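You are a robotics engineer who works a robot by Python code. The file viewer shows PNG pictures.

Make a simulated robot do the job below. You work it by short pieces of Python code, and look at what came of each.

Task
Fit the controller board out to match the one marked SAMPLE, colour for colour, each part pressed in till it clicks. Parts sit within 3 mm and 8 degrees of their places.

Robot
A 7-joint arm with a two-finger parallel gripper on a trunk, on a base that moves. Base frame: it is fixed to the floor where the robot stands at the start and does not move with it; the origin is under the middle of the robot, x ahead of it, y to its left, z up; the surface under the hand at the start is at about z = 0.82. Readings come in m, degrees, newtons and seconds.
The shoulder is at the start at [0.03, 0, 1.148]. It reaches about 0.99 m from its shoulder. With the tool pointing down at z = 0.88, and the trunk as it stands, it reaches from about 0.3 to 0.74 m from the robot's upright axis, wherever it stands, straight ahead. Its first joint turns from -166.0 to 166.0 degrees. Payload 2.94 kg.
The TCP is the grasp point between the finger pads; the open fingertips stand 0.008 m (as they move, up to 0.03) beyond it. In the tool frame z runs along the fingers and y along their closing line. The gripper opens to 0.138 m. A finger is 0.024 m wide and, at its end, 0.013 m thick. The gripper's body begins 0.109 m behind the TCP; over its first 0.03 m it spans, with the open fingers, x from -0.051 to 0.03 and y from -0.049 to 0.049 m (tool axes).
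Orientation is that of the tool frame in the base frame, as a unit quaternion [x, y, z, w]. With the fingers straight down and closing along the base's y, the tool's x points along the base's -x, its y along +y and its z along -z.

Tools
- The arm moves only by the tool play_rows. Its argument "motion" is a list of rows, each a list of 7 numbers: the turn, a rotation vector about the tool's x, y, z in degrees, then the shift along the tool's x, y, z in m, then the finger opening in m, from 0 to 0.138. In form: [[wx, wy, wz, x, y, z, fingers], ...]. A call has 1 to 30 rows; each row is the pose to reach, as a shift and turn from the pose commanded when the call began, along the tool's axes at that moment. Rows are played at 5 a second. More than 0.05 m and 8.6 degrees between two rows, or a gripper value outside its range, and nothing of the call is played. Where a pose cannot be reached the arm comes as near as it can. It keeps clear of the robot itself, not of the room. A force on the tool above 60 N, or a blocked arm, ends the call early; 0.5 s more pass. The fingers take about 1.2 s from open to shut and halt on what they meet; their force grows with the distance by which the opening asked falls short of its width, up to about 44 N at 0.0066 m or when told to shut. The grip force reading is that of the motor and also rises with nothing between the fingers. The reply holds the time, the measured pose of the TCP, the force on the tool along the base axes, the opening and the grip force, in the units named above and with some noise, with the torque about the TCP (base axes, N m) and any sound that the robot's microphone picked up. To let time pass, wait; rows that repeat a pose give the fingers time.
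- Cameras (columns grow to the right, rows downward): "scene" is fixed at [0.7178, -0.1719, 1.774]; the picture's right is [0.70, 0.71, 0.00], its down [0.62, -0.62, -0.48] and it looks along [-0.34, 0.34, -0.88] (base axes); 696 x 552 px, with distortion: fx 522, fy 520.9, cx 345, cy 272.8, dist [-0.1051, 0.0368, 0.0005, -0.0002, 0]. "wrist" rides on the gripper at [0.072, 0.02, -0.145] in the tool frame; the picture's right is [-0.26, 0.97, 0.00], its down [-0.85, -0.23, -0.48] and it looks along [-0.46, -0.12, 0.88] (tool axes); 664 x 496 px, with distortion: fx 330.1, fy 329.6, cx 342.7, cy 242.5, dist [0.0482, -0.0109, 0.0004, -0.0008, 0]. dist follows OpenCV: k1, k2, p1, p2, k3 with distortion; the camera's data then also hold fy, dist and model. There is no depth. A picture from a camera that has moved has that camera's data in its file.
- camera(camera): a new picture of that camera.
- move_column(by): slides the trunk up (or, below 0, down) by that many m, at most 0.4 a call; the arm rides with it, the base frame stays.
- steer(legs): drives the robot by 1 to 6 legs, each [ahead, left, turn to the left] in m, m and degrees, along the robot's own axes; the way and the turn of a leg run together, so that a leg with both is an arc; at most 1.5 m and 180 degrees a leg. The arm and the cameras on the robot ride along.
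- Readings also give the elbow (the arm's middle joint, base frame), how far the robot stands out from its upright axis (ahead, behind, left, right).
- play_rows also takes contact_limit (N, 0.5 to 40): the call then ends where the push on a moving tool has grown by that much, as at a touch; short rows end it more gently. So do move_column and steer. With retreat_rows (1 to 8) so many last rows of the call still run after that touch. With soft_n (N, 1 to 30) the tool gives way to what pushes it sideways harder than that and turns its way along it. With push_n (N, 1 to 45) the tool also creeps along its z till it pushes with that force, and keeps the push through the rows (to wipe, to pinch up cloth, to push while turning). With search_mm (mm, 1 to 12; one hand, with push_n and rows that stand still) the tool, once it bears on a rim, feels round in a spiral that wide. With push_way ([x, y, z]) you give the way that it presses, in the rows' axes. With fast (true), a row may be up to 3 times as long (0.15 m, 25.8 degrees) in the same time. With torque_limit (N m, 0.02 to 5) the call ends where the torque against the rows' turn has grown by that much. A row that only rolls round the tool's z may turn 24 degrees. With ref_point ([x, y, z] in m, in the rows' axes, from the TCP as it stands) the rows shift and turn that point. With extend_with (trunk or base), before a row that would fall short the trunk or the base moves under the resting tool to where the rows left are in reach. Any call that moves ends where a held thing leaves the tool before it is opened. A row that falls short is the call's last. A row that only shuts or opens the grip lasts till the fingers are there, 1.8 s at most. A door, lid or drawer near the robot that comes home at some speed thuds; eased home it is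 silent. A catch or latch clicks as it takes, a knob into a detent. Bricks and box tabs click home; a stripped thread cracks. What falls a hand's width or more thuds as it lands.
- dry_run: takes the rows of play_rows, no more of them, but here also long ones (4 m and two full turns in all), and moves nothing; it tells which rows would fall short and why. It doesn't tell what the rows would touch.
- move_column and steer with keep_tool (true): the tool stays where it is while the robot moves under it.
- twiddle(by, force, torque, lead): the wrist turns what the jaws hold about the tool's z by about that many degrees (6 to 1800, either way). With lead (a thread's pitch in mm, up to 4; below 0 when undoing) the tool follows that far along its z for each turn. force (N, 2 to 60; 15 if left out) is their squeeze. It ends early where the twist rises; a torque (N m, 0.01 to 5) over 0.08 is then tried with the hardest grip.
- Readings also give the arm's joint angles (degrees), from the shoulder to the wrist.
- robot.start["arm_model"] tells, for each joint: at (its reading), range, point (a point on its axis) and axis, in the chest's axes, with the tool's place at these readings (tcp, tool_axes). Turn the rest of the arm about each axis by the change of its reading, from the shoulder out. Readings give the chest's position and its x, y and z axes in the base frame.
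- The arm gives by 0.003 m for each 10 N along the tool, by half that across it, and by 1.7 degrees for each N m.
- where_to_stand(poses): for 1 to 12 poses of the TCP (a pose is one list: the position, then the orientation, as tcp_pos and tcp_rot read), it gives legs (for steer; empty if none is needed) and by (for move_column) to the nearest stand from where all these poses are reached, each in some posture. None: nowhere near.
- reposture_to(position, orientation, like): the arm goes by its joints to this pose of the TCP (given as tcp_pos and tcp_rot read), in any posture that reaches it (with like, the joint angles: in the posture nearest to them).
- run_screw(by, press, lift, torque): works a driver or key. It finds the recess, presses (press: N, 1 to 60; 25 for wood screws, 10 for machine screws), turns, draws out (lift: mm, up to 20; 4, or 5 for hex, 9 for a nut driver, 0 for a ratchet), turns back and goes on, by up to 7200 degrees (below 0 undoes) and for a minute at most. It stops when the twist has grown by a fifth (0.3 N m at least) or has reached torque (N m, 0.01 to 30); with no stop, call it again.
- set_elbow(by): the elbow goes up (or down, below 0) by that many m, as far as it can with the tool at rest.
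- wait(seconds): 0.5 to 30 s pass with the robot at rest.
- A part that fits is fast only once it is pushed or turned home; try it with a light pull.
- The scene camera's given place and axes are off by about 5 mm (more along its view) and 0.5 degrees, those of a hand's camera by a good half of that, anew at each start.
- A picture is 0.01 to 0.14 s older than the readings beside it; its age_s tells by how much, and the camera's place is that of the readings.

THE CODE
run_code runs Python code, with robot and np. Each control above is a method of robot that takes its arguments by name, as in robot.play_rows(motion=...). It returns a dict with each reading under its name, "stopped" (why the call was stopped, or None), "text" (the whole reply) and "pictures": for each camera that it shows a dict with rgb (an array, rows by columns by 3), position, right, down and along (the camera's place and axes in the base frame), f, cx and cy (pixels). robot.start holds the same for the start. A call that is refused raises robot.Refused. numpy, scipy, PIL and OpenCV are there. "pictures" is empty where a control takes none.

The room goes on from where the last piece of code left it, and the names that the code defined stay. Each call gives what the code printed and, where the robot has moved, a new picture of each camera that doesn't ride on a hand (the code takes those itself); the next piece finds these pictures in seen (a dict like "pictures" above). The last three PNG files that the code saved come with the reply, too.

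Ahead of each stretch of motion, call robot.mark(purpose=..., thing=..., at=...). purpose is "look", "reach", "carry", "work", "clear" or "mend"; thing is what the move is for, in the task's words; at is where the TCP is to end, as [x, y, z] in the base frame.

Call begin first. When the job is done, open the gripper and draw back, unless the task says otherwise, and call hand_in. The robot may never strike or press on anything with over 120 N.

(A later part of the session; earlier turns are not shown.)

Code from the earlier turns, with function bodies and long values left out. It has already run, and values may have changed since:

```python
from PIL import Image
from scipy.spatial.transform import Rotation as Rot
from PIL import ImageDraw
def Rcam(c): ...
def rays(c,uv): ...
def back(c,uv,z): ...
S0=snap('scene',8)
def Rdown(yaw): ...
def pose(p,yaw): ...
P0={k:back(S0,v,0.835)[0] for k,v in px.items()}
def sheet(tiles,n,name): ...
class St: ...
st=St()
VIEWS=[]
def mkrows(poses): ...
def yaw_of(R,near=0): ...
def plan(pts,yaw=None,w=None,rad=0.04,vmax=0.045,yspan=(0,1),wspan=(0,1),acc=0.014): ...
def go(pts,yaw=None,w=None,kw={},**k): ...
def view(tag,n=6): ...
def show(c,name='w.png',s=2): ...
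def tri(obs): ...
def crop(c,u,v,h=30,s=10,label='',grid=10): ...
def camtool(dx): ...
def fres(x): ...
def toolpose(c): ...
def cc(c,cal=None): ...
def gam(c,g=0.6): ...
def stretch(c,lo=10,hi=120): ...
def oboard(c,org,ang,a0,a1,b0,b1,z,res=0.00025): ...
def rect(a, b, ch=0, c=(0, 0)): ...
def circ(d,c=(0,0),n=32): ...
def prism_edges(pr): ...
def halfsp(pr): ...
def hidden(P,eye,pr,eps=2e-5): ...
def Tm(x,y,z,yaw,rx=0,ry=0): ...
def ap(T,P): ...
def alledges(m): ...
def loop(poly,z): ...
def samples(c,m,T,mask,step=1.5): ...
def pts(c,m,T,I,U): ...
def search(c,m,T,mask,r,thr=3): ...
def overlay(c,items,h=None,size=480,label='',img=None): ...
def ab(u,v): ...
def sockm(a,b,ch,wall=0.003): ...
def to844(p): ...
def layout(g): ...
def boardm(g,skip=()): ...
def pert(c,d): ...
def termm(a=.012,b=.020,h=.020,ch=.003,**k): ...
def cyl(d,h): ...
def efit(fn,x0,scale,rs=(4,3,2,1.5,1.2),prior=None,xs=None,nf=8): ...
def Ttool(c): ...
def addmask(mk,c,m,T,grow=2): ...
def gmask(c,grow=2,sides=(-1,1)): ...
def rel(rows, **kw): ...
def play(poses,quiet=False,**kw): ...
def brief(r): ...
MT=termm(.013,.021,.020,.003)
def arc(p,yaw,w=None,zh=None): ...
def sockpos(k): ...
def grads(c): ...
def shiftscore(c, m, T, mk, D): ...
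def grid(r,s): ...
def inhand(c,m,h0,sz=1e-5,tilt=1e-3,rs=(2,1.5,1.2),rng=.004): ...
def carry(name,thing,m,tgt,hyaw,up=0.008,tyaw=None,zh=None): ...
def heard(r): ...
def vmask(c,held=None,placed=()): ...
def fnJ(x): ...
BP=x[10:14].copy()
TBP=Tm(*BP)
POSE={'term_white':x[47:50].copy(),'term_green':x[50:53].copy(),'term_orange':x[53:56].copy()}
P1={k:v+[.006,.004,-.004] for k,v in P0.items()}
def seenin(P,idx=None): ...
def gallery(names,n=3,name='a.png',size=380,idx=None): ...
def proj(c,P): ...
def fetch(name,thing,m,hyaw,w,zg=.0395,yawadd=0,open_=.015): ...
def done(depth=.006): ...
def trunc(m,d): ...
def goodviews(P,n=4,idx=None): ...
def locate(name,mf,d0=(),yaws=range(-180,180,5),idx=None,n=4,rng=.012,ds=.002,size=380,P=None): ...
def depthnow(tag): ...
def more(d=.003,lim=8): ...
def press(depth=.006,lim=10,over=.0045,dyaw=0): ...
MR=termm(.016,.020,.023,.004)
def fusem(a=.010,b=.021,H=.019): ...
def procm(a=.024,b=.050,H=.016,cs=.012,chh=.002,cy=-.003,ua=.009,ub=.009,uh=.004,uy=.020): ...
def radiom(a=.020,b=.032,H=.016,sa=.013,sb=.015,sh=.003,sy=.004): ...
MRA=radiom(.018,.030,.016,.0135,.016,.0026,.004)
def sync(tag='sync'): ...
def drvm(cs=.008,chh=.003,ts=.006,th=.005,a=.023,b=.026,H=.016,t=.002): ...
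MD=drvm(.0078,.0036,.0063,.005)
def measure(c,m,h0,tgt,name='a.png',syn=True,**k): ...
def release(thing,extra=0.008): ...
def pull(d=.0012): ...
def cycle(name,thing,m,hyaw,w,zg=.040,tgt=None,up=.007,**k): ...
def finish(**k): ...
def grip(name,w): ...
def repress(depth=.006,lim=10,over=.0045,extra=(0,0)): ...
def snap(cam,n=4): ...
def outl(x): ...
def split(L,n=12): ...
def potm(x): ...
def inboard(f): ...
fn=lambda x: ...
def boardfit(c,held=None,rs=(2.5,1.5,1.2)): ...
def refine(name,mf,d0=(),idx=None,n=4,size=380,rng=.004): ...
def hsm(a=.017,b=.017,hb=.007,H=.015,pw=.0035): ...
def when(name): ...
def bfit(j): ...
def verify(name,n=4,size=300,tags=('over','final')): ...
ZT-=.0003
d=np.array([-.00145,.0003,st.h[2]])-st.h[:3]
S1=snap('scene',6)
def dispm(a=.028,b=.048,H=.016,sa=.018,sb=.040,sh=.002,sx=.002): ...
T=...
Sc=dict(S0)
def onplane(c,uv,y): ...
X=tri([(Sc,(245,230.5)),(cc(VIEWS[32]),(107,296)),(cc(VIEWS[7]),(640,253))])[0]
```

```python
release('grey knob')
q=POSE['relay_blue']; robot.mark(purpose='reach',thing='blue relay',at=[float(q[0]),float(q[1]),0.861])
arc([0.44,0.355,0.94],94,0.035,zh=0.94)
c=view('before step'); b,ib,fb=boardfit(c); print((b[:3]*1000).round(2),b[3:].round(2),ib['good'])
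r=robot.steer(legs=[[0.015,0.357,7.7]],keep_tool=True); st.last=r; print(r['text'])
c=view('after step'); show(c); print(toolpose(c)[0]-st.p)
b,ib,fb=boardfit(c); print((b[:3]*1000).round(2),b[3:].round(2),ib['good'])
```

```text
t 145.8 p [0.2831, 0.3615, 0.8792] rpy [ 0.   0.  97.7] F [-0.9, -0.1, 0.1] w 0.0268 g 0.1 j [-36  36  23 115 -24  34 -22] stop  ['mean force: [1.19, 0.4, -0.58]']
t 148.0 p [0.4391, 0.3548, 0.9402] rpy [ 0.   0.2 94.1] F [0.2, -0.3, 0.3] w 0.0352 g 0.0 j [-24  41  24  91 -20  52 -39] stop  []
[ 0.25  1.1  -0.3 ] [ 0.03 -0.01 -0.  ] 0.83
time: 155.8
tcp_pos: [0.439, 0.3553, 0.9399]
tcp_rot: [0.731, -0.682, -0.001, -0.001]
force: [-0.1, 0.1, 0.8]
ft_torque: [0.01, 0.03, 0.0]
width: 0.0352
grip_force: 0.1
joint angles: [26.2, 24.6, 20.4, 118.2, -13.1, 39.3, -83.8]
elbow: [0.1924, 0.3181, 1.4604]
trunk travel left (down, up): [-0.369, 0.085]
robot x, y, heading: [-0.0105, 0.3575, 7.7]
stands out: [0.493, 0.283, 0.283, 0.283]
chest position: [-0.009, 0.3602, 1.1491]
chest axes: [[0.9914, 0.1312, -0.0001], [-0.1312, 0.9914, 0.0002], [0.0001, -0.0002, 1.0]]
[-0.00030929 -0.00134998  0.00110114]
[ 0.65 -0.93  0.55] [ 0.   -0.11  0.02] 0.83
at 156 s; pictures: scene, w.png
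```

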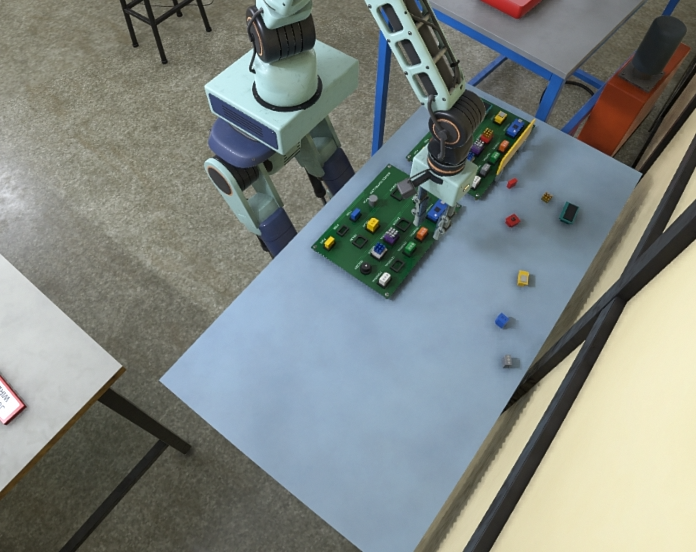

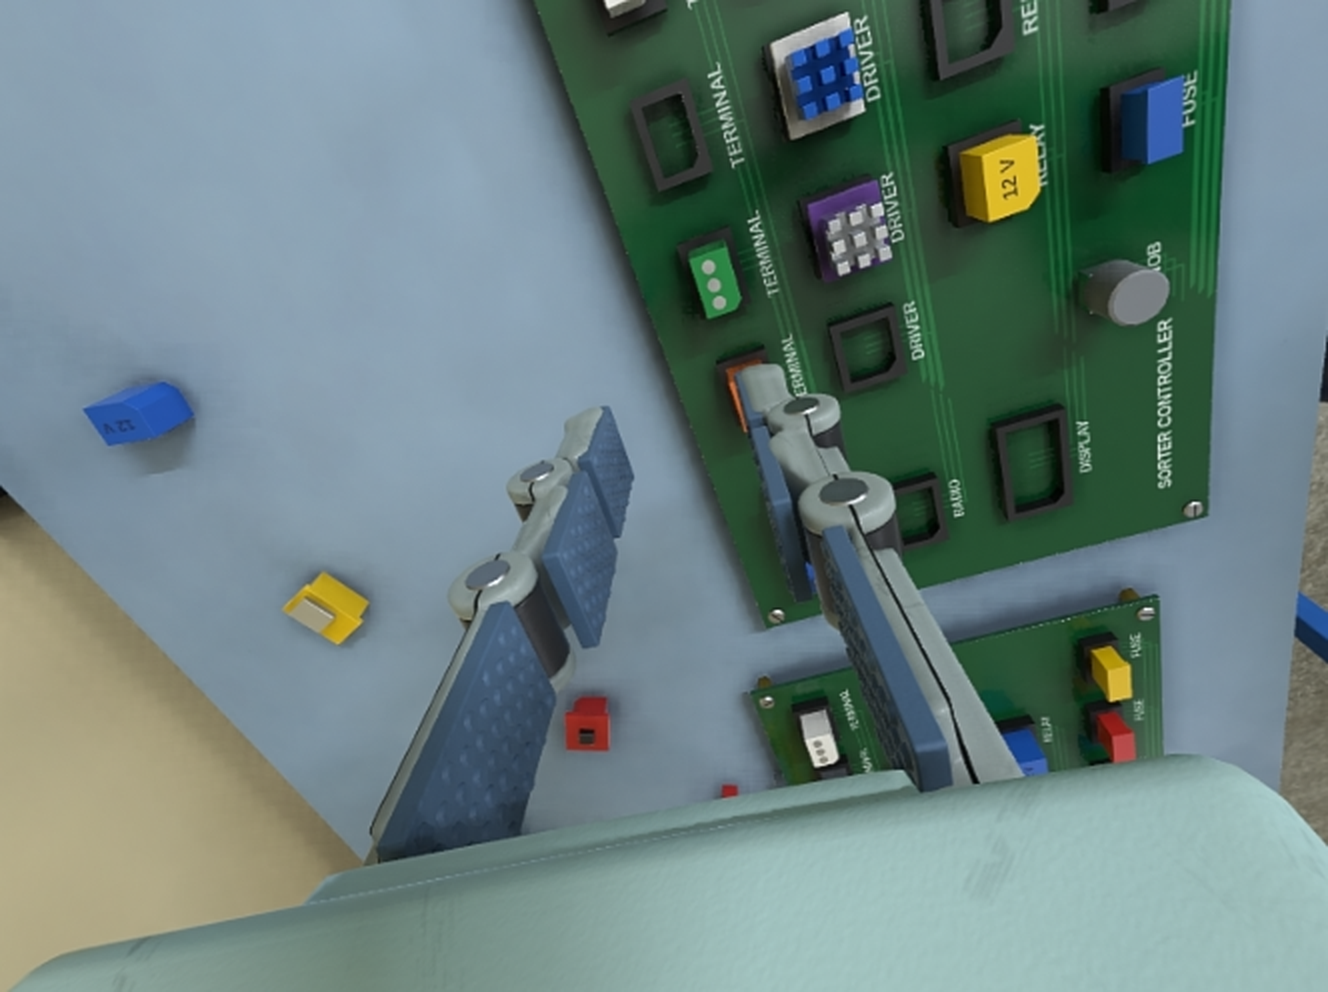

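```python
st.p=toolpose(c)[0]-b[:3]
_=locate('relay_blue',lambda:MR,(),[90],rng=.004)
c=cycle('relay_blue','blue relay',MR,0,.020,zg=.041,up=.005)
```

```text
relay_blue [36, 10, 66] score 76.3 [] pose [0.658  0.3386] 89.9 dims [] good 0.68
t 158.2 p [0.6573, 0.3392, 0.8612] rpy [-0.2 -0.2 90.1] F [0.1, -0.1, 0.8] w 0.0352 g 0.1 j [ 18  61  16  64 -16  57 -84] stop  []
pre [  1.73  -0.26 -41.  ] -0.8 0.78
t 158.9 p [0.6573, 0.3391, 0.8613] rpy [-0.2 -0.2 90.1] F [0.4, -0.2, -0.8] w 0.02 g 37.8 j [ 18  61  16  65 -16  57 -84] stop  ['mean force: [0.08, -0.22, -0.04]']
hz -41.07 tool-cmd [-0.83 -0.03  0.08] cam-tcp [ 0.76 -0.97 -1.06]
at grip [  1.73   0.16 -41.07] -0.07 0.86
t 162.3 p [0.3301, 0.2704, 0.8848] rpy [0.1 0.2 7.9] F [0.0, -0.3, -0.3] w 0.02 g 36.9 j [ 23  22  -2 137   2  22 -26] stop  []
inhand [  1.61   0.17 -41.07] [0.04 0.   0.  ] 0.74 | board [-1.09  0.22 -0.18] [0.01 0.04 0.07] 0.81 1505 | err [-1.12  0.23  4.97] [0.06 0.12 0.27] | true-cmd [-0.88  0.02 -0.03]
at 162 s; pictures: scene, pre.png, w.png, g.png
```

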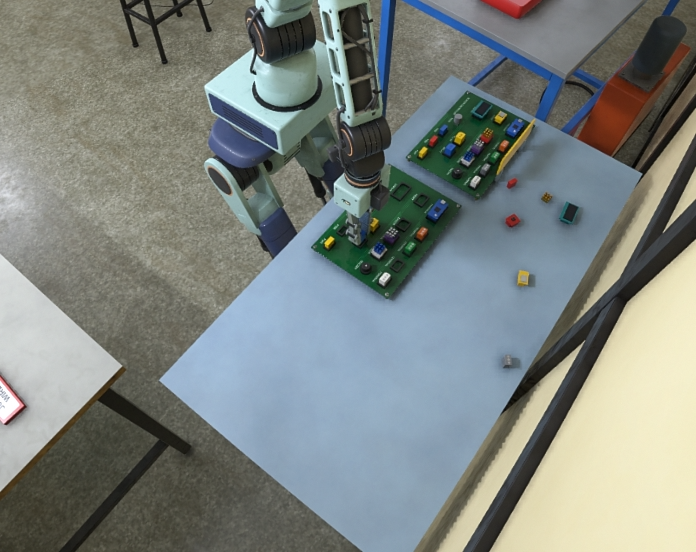

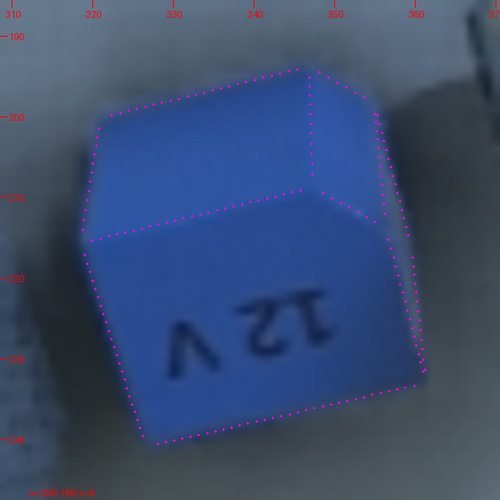

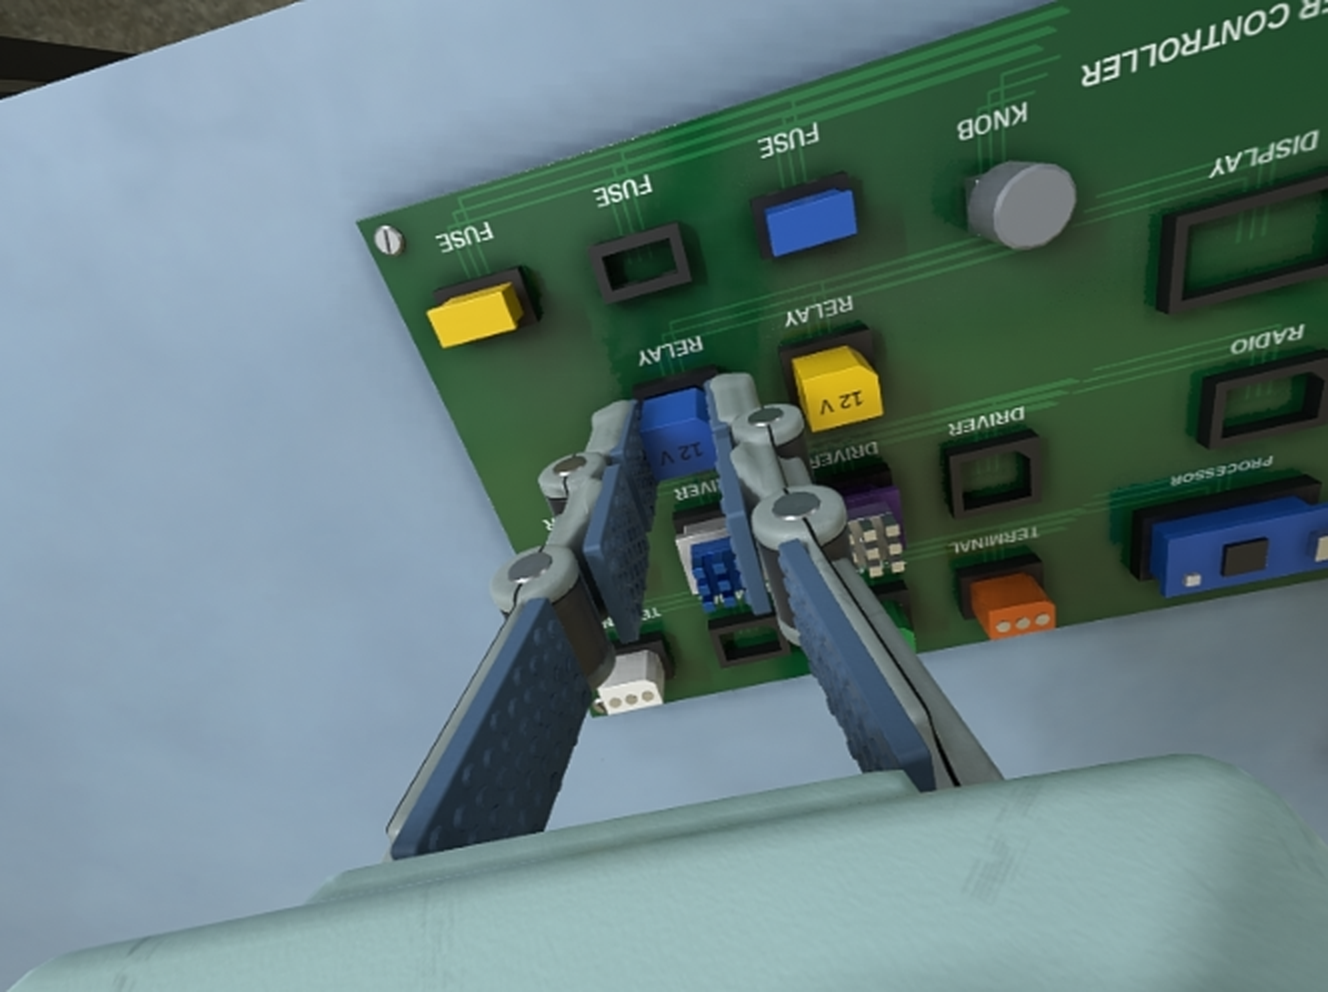

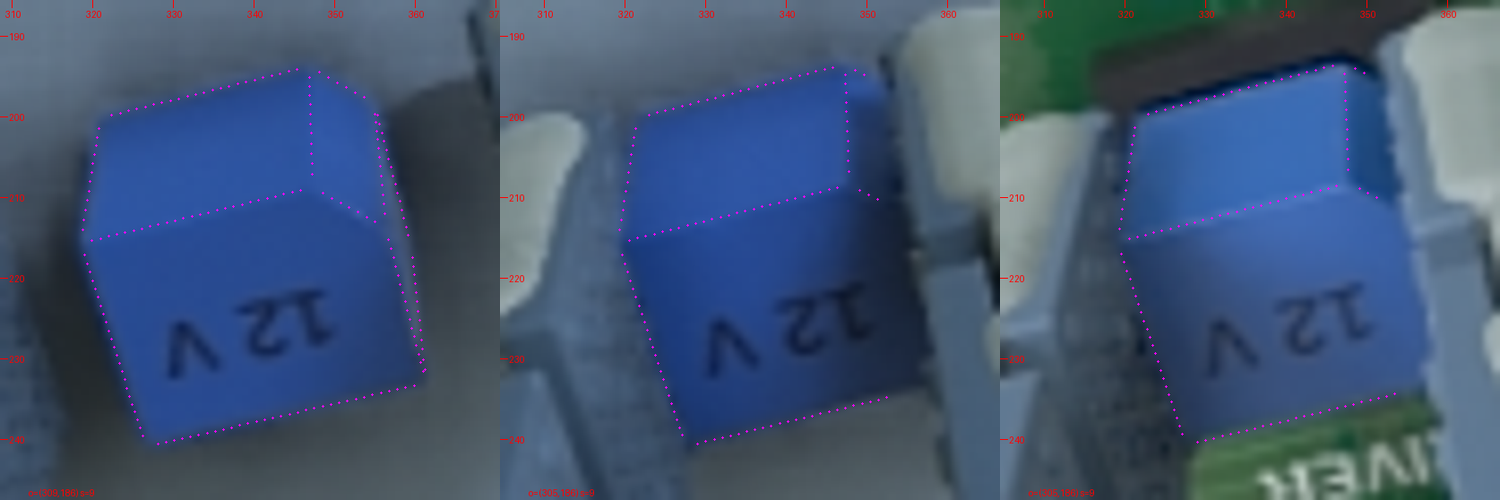

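```python
finish()
T=locate('term_grey',lambda:MT,rng=.005)+locate('radio',lambda:MRA,(),[-148],rng=.004); sheet(T,4,'b.png')
q=POSE['term_grey']
for y in (q[2]+90,q[2]+180):
    print(robot.dry_run(motion=mkrows([([.5,.28,.93],7,.03),([q[0],q[1],.93],y,.03),([q[0],q[1],.859],y,.03)]))['text'])
```

```text
t 164.4 p [0.3315, 0.2706, 0.875] rpy [0.1 0.1 7.9] F [-0.3, 0.2, 0.7] w 0.02 g 36.7 j [ 23  24  -1 137   2  20 -26] stop stopped in row 7: the force on the tool changed by as much as was asked; the commanded pose now lies on the ro ['heard: snap']
now [ 0.23 -0.02 -5.5 ] 0.82
t 165.1 p [0.3315, 0.2706, 0.875] rpy [0.1 0.1 7.9] F [-0.1, -0.1, -6.5] w 0.02 g 37.5 j [ 23  24  -1 137   2  20 -26] stop  ['mean force: [0.04, -0.02, -6.07]']
HELD 0.0
term_grey [68, 51, 0] score 49.5 [(49.3, 40)] pose [0.7163 0.2793] -137.2 dims [] good 0.61
radio [41, 18, 54, 59] score 162.8 [] pose [0.6321 0.4494] -148.1 dims [] good 0.81
every row is in reach
every row is in reach
at 165 s; pictures: scene, a.png, b.png
```

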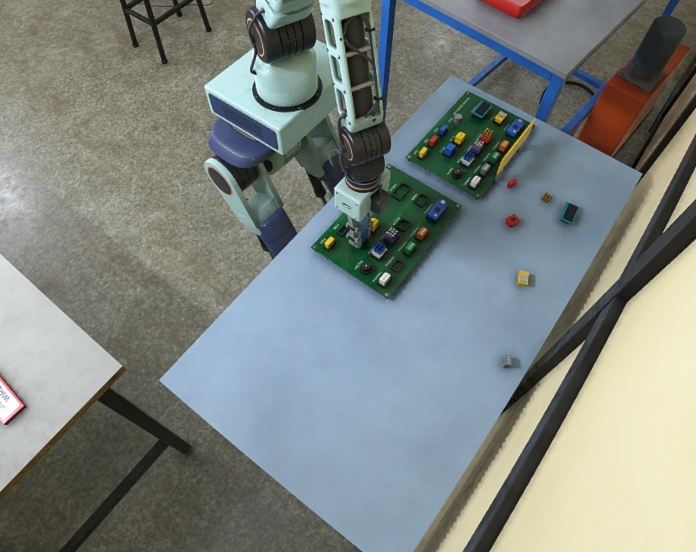

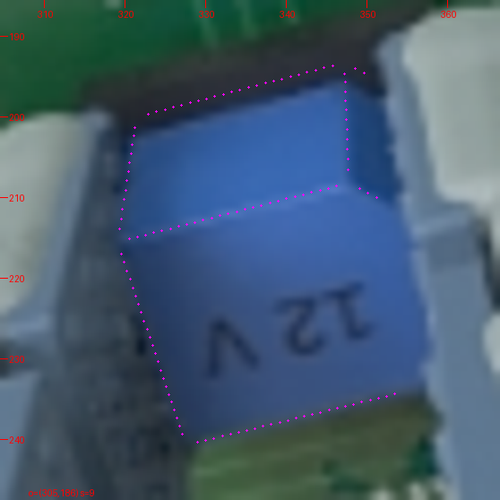

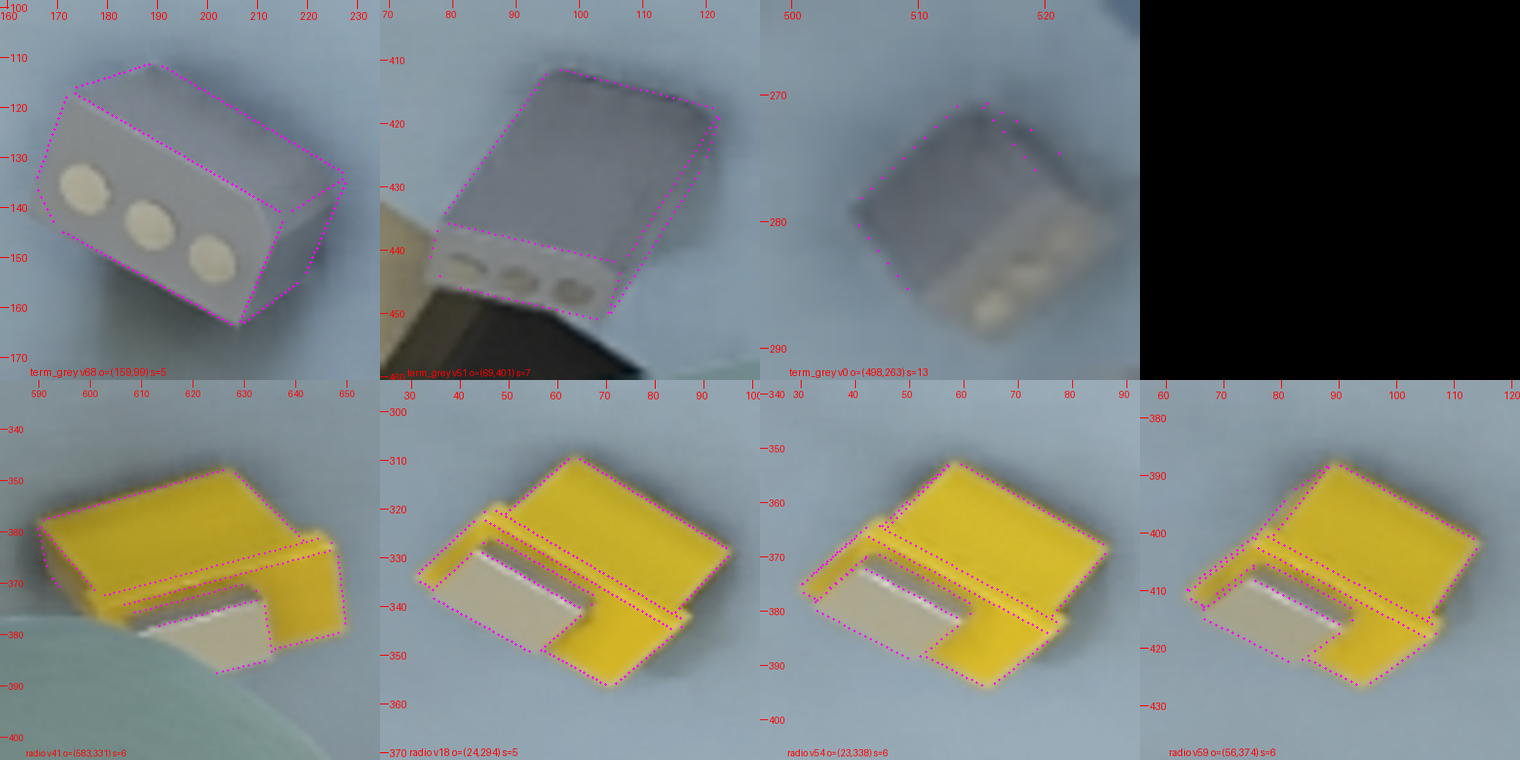

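```python
MT2=dict(prisms=MT['prisms'],lines=np.concatenate([loop(circ(.0044,(.001,y),14),.0205) for y in(-.006,0,.006)]))
Ta=locate('term_grey',lambda:MT2,(),[-137],idx=[68],n=1,rng=.003,size=500); Tb=locate('term_grey',lambda:MT2,(),[43],idx=[68],n=1,rng=.003,size=500)
sheet([crop(stretch(VIEWS[68],50,180),195,137,36,7).resize((500,500))]+Ta+Tb,3,'b.png')
```

```text
term_grey [68] score 20.4 [] pose [0.7171 0.2792] -137.1 dims [] good 0.45
term_grey [68] score 30.4 [] pose [0.7171 0.2792] 43.0 dims [] good 0.65
at 165 s; pictures: b.png
```

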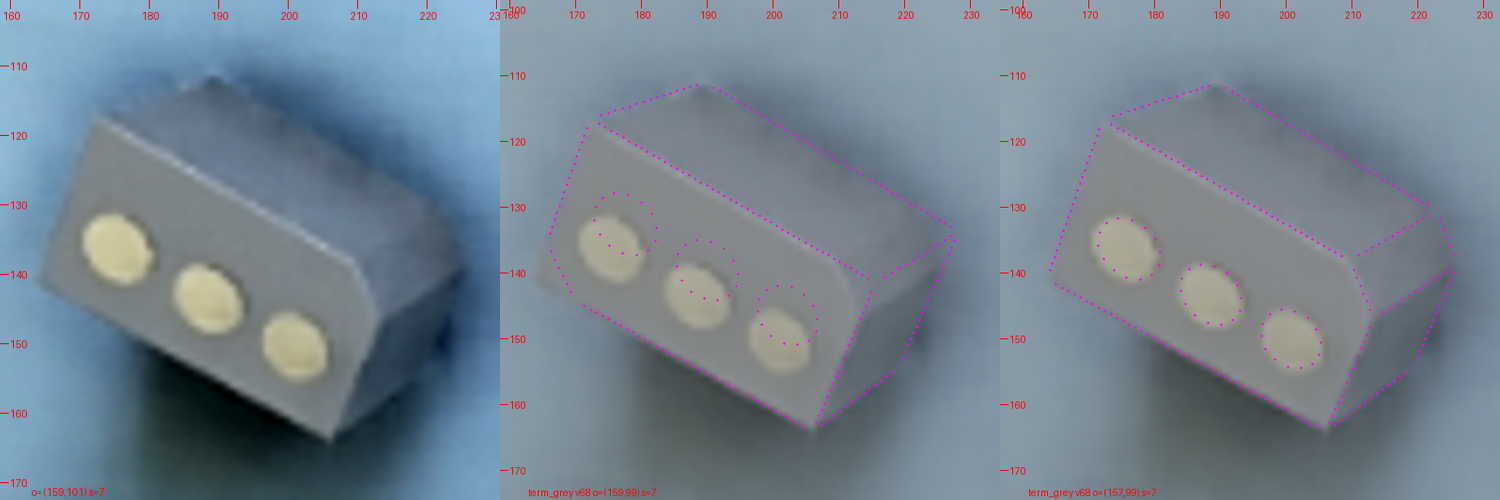

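```python
nrm=np.array([np.cos(np.radians(7.7)),np.sin(np.radians(7.7)),0])
F=back(Sc,[(433,551),(538,360),(688,112)],0.0); print(F.round(3),F@nrm)
print('table far edge',back(Sc,[(412,551),(641,174)],.82)@nrm,'terminal',np.r_[POSE['term_grey'][:2],0]@nrm)
for D in (0.90,0.84):
    uv=[(505,408),(560,355),(620,295),(690,230),(475,548),(545,430),(690,170)]; d=rays(Sc,uv); p=Sc['position']
    print(D,(p+d*((D-p@nrm)/(d@nrm))[:,None]).round(2).tolist())
show(VIEWS[68],'a.png'); crop(Sc,560,380,135,4).save('b.png')
```

```text
[[0.92  0.018 0.   ]
 [0.782 0.754 0.   ]
 [0.588 2.356 0.   ]] [0.91396734 0.87555945 0.89817711]
table far edge [0.78439978 0.7788844 ] terminal 0.7479979824327928
0.9 [[0.82, 0.67, -0.35], [0.81, 0.69, 0.24], [0.81, 0.72, 0.63], [0.81, 0.69, 0.95], [0.91, 0.02, 0.63], [0.87, 0.3, 0.63], [0.75, 1.17, 0.68]]
0.84 [[0.79, 0.43, 0.27], [0.79, 0.44, 0.69], [0.79, 0.46, 0.96], [0.79, 0.44, 1.19], [0.85, -0.04, 0.96], [0.83, 0.17, 0.97], [0.74, 0.78, 1.0]]
at 165 s; pictures: a.png, b.png
```

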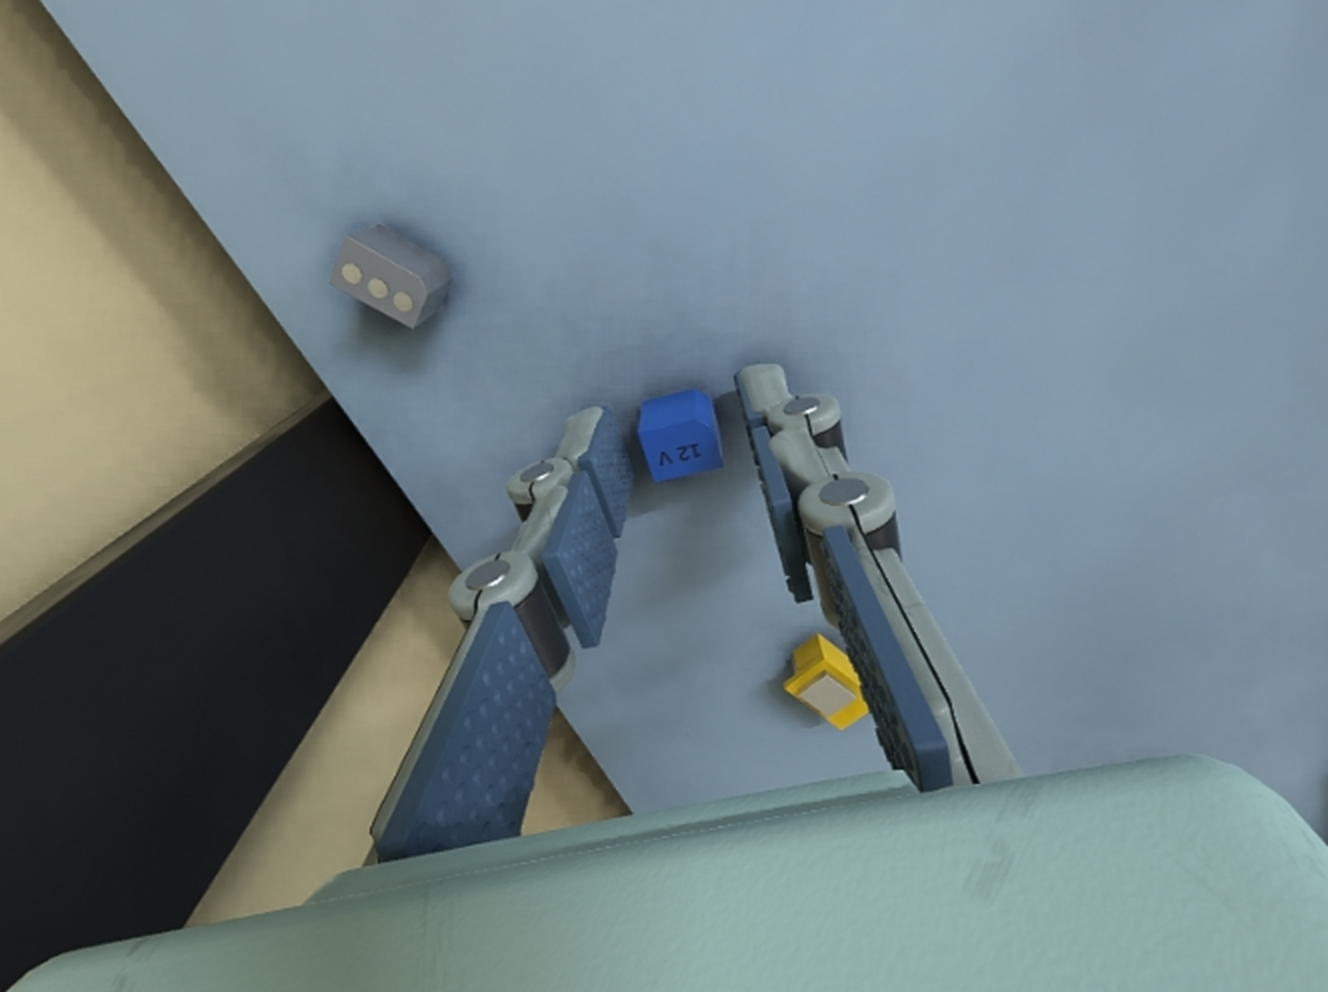

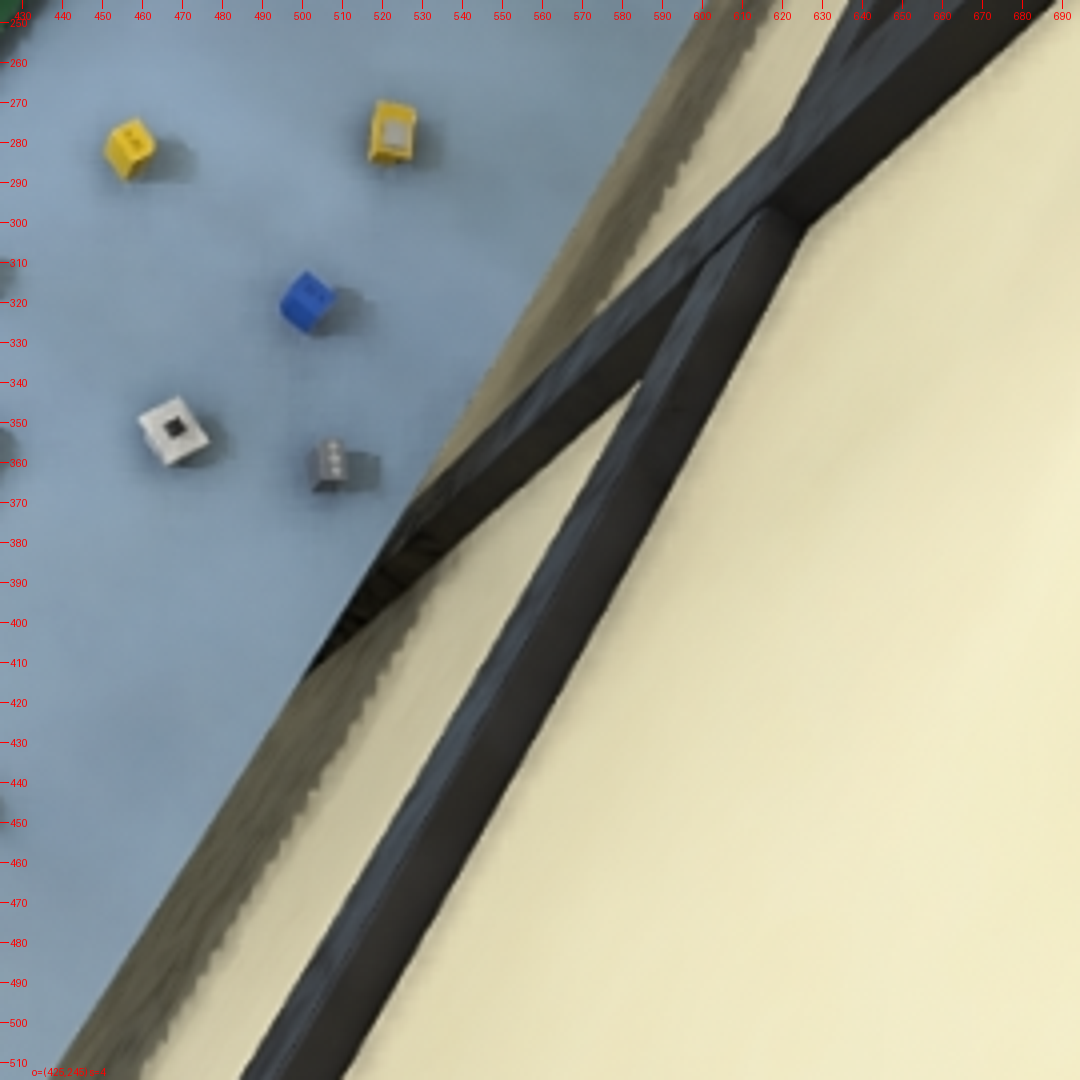

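```python
def tri2(obs):
    A=np.zeros((2,2)); b=np.zeros(2)
    for c,uv in obs:
        d=rays(c,uv)[0][:2]; d/=np.linalg.norm(d); M=np.eye(2)-np.outer(d,d); A+=M; b+=M@c['position'][:2]
    X=np.linalg.solve(A,b); return X.round(3),(X@nrm[:2]).round(3)
k=cc(VIEWS[68])
print('far edge',tri2([(k,(217,267)),(k,(93,463)),(Sc,(560,337)),(Sc,(617,279.5))]))
print('near edge',tri2([(k,(166,199)),(k,(0,325)),(Sc,(560,349.5)),(Sc,(640,269))]))
print('wall junction',tri2([(k,(163,194)),(k,(0,311)),(Sc,(560,361)),(Sc,(660,271))]))
for D in (0.82,0.83,0.84,0.85):
    uv=[(488,510),(550,410),(605,312)]; d=rays(Sc,uv); p=Sc['position']
    print(D,(p+d*((D-p@nrm)/(d@nrm))[:,None]).round(2).tolist())
sheet([Image.fromarray(VIEWS[j]['rgb']) for j in(25,61,0,51)],2,'a.png')
# hand outline at the start pose (yaw 0) in the scene picture
t=crop(Sc,315,185,90,6); d=ImageDraw.Draw(t); u0,v0,s=t.info['o']; p0=np.array([.4258,.076,1.118])
def wire(lo,hi,col):
    for e in prism_edges((np.array([(hi[0],lo[1]),(hi[0],hi[1]),(lo[0],hi[1]),(lo[0],lo[1])]),lo[2],hi[2])):
        uv=(proj(Sc,e+p0)-[u0,v0]+.5)*s; d.line([tuple(uv[0]),tuple(uv[1])],fill=col)
wire((-.03,-.049,.109),(.03,.049,.17),'red'); wire((.025,-.016,.13),(.055,.016,.165),'yellow'); t.save('b.png')
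```

```text
far edge (array([0.757, 0.366]), np.float64(0.799))
near edge (array([0.766, 0.311]), np.float64(0.801))
wall junction (array([0.783, 0.313]), np.float64(0.817))
0.82 [[0.83, 0.0, 1.01], [0.8, 0.17, 1.03], [0.78, 0.36, 1.03]]
0.83 [[0.84, 0.02, 0.95], [0.81, 0.19, 0.98], [0.78, 0.4, 0.97]]
0.84 [[0.84, 0.03, 0.89], [0.82, 0.22, 0.92], [0.79, 0.44, 0.91]]
0.85 [[0.85, 0.04, 0.83], [0.82, 0.25, 0.86], [0.79, 0.49, 0.86]]
at 165 s; pictures: a.png, b.png
```

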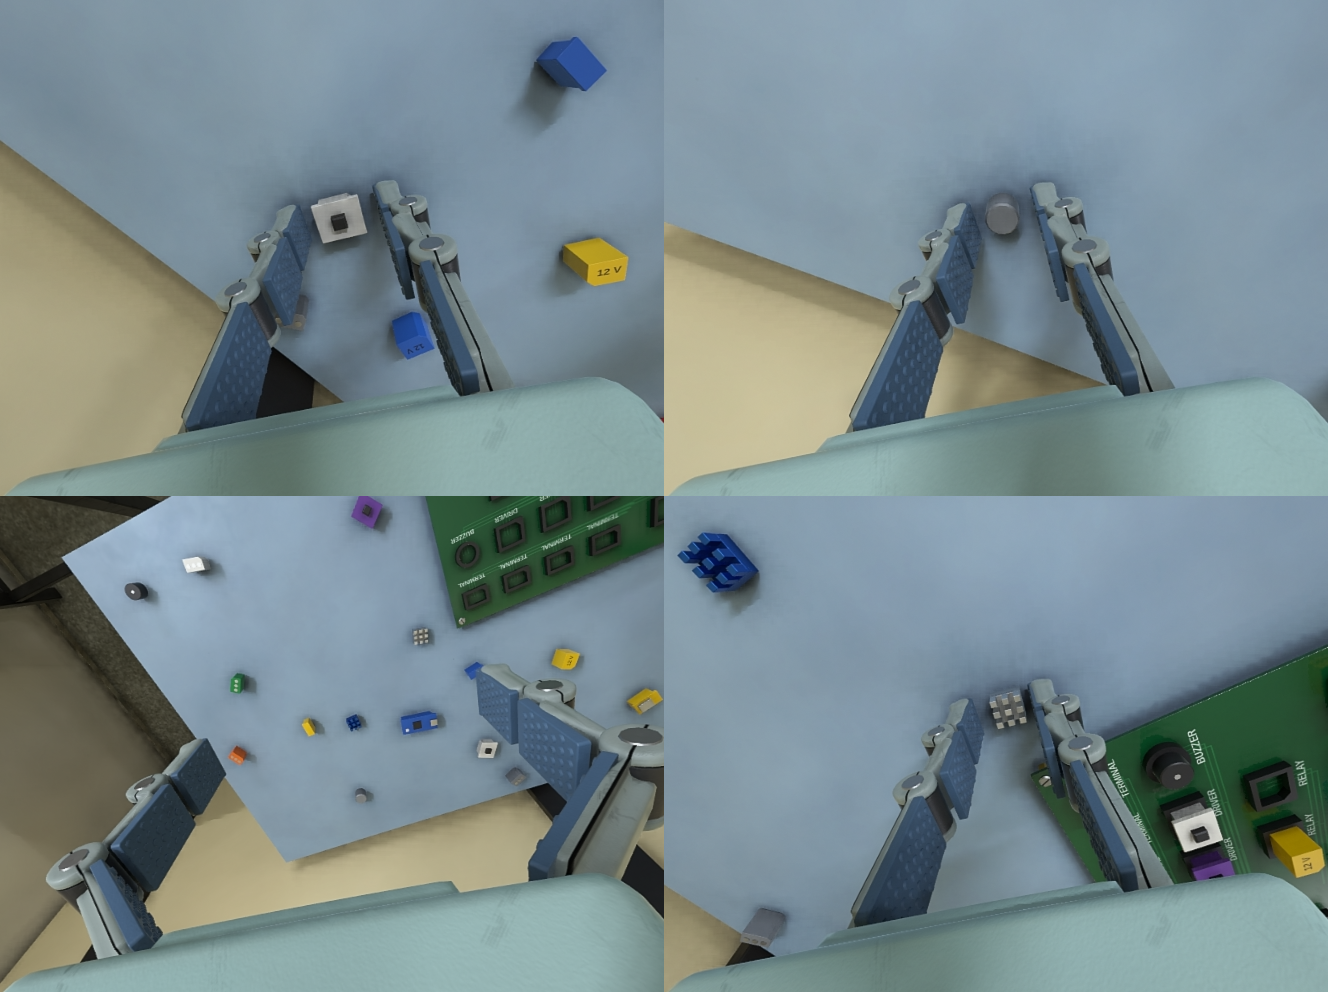

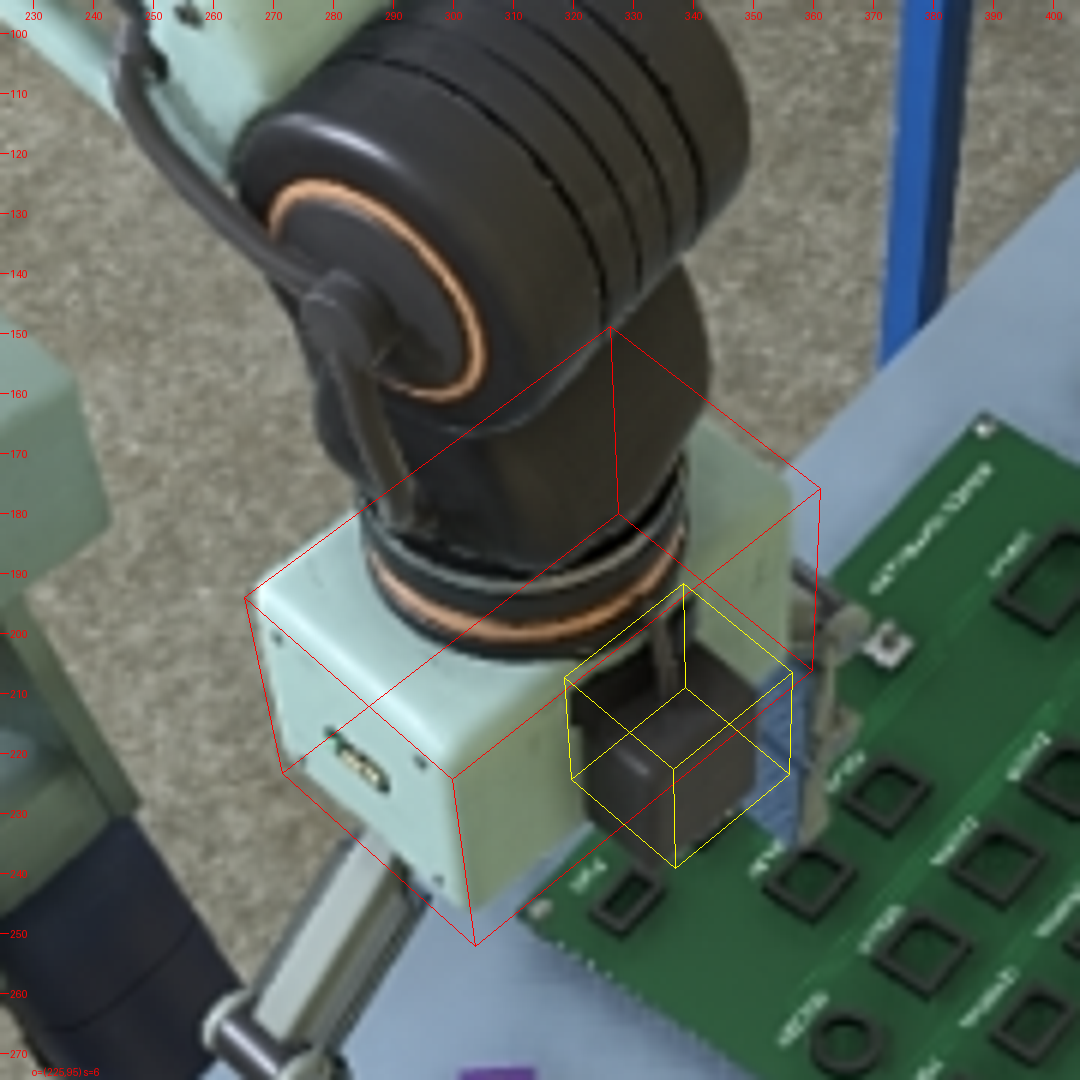

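```python
st.tilt=0.
def Rdown(yaw,tilt=None): return Rot.from_euler('z',yaw,degrees=True)*Rot.from_euler('y',-(st.tilt if tilt is None else tilt),degrees=True)*Rot.from_quat([0,1,0,0])
def tiltplan(pts_,yaw,w,tilt,**k):
    ps=plan(pts_,yaw,w,**k); y0=st.yaw; t0=st.tilt
    out=[(p,Rdown(y,t0+(tilt-t0)*(y-y0)/(yaw-y0)),ww) for p,y,ww in ps]
    Rs=[st.R]+[o[1] for o in out]; print('rows',len(out),'max turn',max(np.degrees((a.inv()*b).magnitude()) for a,b in zip(Rs,Rs[1:])))
    return out
HAND=np.array([(x,y,-z) for x in(-.03,.03) for y in(-.049,.049) for z in(.109,.17)]+[(-.055,y,-z) for y in(-.016,.016) for z in(.125,.168)]+[(x,y,-z) for x in(.06,.1) for y in(0,.045) for z in(.13,.18)]+[(.05*np.cos(a),.05*np.sin(a),-.272) for a in np.arange(0,6.3,.4)])
def wallgap(ps): return round(0.80-max(((p+(R if isinstance(R,Rot) else Rdown(R)).apply(HAND))@nrm).max() for p,R,w in ps),3)
done(); release('blue relay')
q=POSE['term_grey'].copy(); q[0]=.7165; print(q)
pg=np.array([q[0],q[1],ZT+.015])-.0255*Rdown(q[2],15).apply([0,0,1])
ps=tiltplan([[st.p[0],st.p[1],.93],[pg[0]-.006,pg[1]-.005,.925],pg],q[2],.036,15,yspan=(.06,.68),wspan=(.1,.7)); print('gap',wallgap(ps)); print(robot.dry_run(motion=mkrows(ps))['text'])
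assert wallgap(ps)>.02
robot.mark(purpose='reach',thing='grey terminal',at=[float(v) for v in pg])
r=play(ps); st.tilt=15.
def ontable(c,m,q,mk):
    k=cc(c); D=grid(.005,.0004); d=D[shiftscore(k,m,Tm(q[0],q[1],ZT,q[2]),mk,D).argmax()]
    fn=lambda x:[(k,m,Tm(x[0],x[1],ZT,x[2]),mk)]; x,i=efit(fn,[q[0]+d[0],q[1]+d[1],q[2]],[.003,.003,3],rs=(2,1.5,1.2)); f=fn(x)[0]
    overlay(f[0],[f[1:]],size=600,h=40).save('a.png'); H=np.linalg.inv(Ttool(c))@f[2]; print((H[:3,3]*1000).round(2),Rot.from_matrix(H[:3,:3]).as_euler('zyx',degrees=True).round(2),i['good']); return H
c=view('term_grey_pre',3); H=ontable(c,MT2,q,gmask(c,1,(1,))); show(c)
```

```text
t 166.1 p [0.3317, 0.2706, 0.8751] rpy [0.1 0.1 7.9] F [-1.1, 0.3, 0.5] w 0.0276 g 0.1 j [ 23  24  -1 137   2  20 -26] stop  ['mean force: [-0.3, 0.2, -0.17]']
[ 0.7165      0.27916553 43.0275928 ]
rows 14 max turn 7.08764630992307
gap 0.029
every row is in reach
t 169.4 p [0.7134, 0.2743, 0.8607] rpy [  0.2 -15.   42.8] F [-0.1, -0.2, -0.5] w 0.0368 g 0.0 j [ 26  65  13  57   2  50 -57] stop  []
[ -4.08   0.6  -41.96] [ 0.76 14.91 -0.24] 0.61
at 169 s; pictures: scene, a.png, w.png
```

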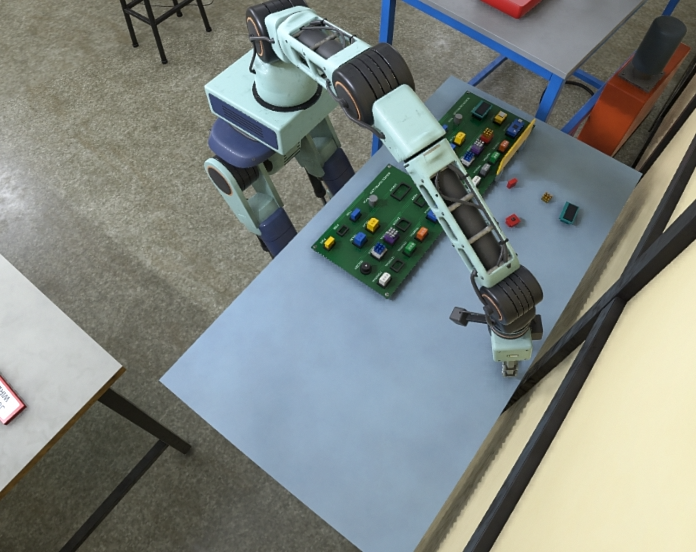

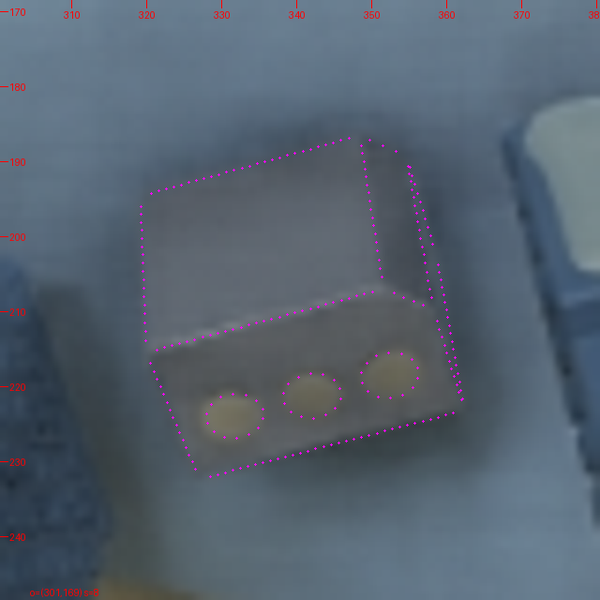

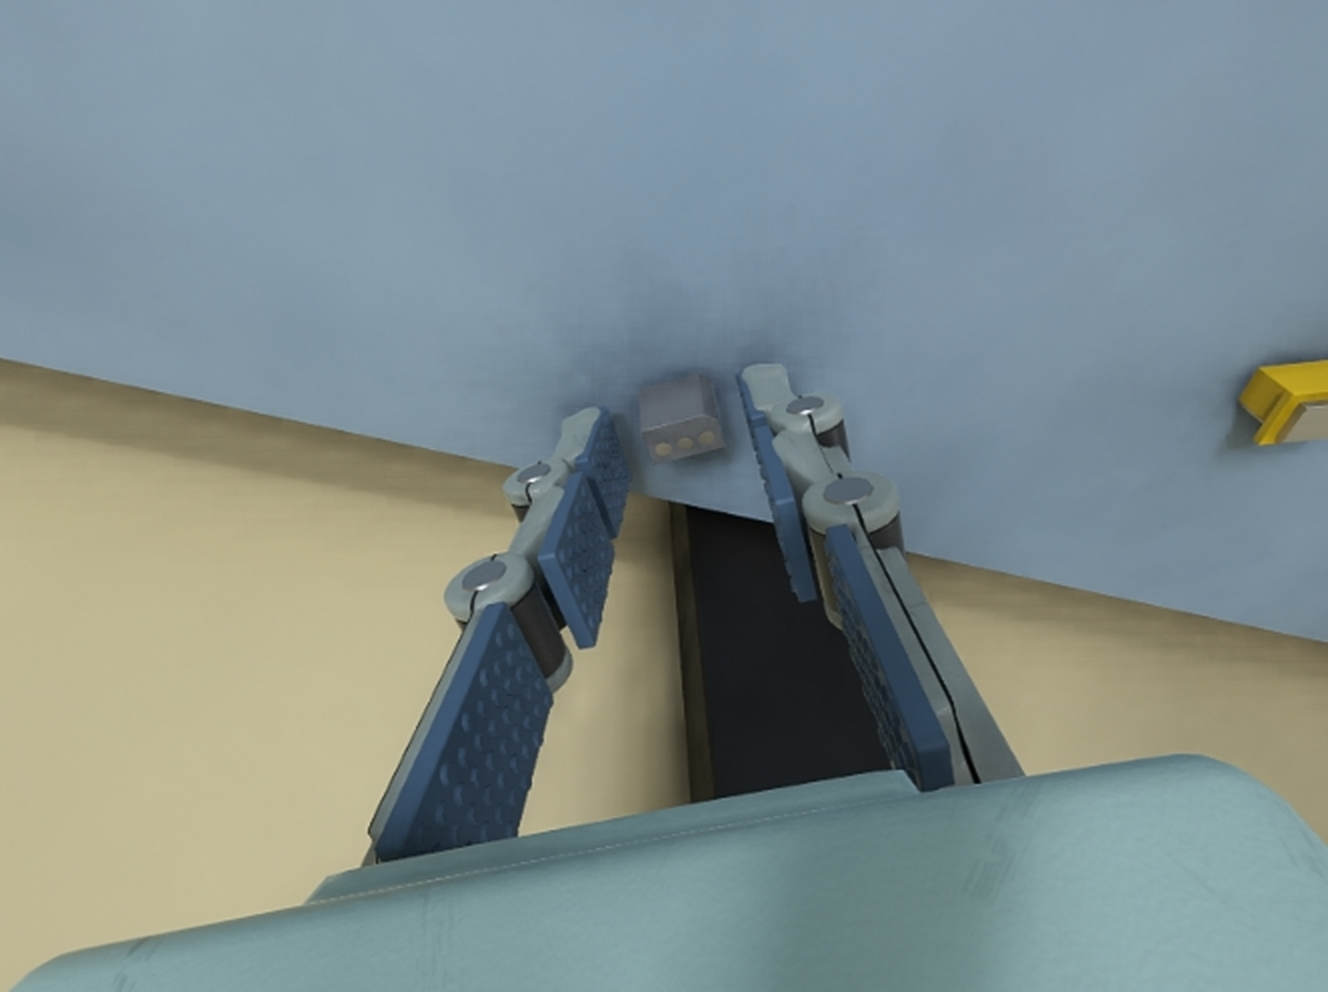

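```python
c=grip('term_grey',.021); H=ontable(c,MT2,q,gmask(c,1,(1,)))
dz=(ZT-st.hz)-toolpose(c)[0][2]   # best estimate of height minus the picture's own
h=np.r_[H[:3,3],0,0,15]; h[2]-=dz*1.15
h,i,f=inhand(c,MT2,h,rng=.0015); print(h.round(4),i['good'])
tgt=sockpos('term_grey'); Rw=Rot.from_euler('z',BP[3],degrees=True)*Rot.from_euler('y',-15,degrees=True); P=ap(TBP,tgt)-Rw.apply(h[:3])
ps=plan([[st.p[0]-.006,st.p[1]-.005,.925],[P[0],P[1],.93],P+[0,0,.0055]],BP[3],yspan=(.25,.92)); print('gap',wallgap(ps),robot.dry_run(motion=mkrows(ps))['text'])
assert i['good']>.5 and wallgap(ps)>.02
robot.mark(purpose='carry',thing='grey terminal',at=[float(v) for v in P]); r=play(ps)
st.cur=('term_grey','grey terminal',MT2,tgt); c=view('term_grey_over'); st.e,st.ang,st.h=measure(c,MT2,h,tgt,rng=.0015); show(c)
print(inhand(c,MT2,st.h,tilt=3,rng=.0004)[0].round(4))
```

```text
t 170.1 p [0.7134, 0.2744, 0.8607] rpy [  0.2 -15.   42.8] F [0.1, -0.5, -0.3] w 0.0213 g 39.7 j [ 26  65  13  57   2  50 -57] stop  ['mean force: [0.16, -0.01, 0.02]']
hz -41.13 tool-cmd [1.1  0.14 1.87] cam-tcp [-0.83  0.7   0.64]
[ -4.42   0.03 -41.88] [-0.73 14.91 -0.22] 0.68
[-0.0047  0.0002 -0.0413 -0.4869  0.     15.    ] 0.65
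gap 0.029 every row is in reach
t 172.9 p [0.4212, 0.284, 0.8825] rpy [  0.2 -14.6   7.6] F [-0.7, -0.5, -1.0] w 0.0213 g 39.1 j [ 31  26   9 133  14   8 -37] stop  []
inhand [ -4.82   0.14 -41.33] [-0.57  0.   15.  ] 0.82 | board [-0.76 -0.35 -0.07] [-0.08  0.05  0.06] 0.76 1104 | err [-1.48  0.9   1.74] [ 0.13  0.26 -0.45] | true-cmd [-1.21  0.63 -3.7 ]
[-0.005   0.0002 -0.0413 -0.5776  0.3808 15.8911]
at 173 s; pictures: scene, a.png, w.png
```

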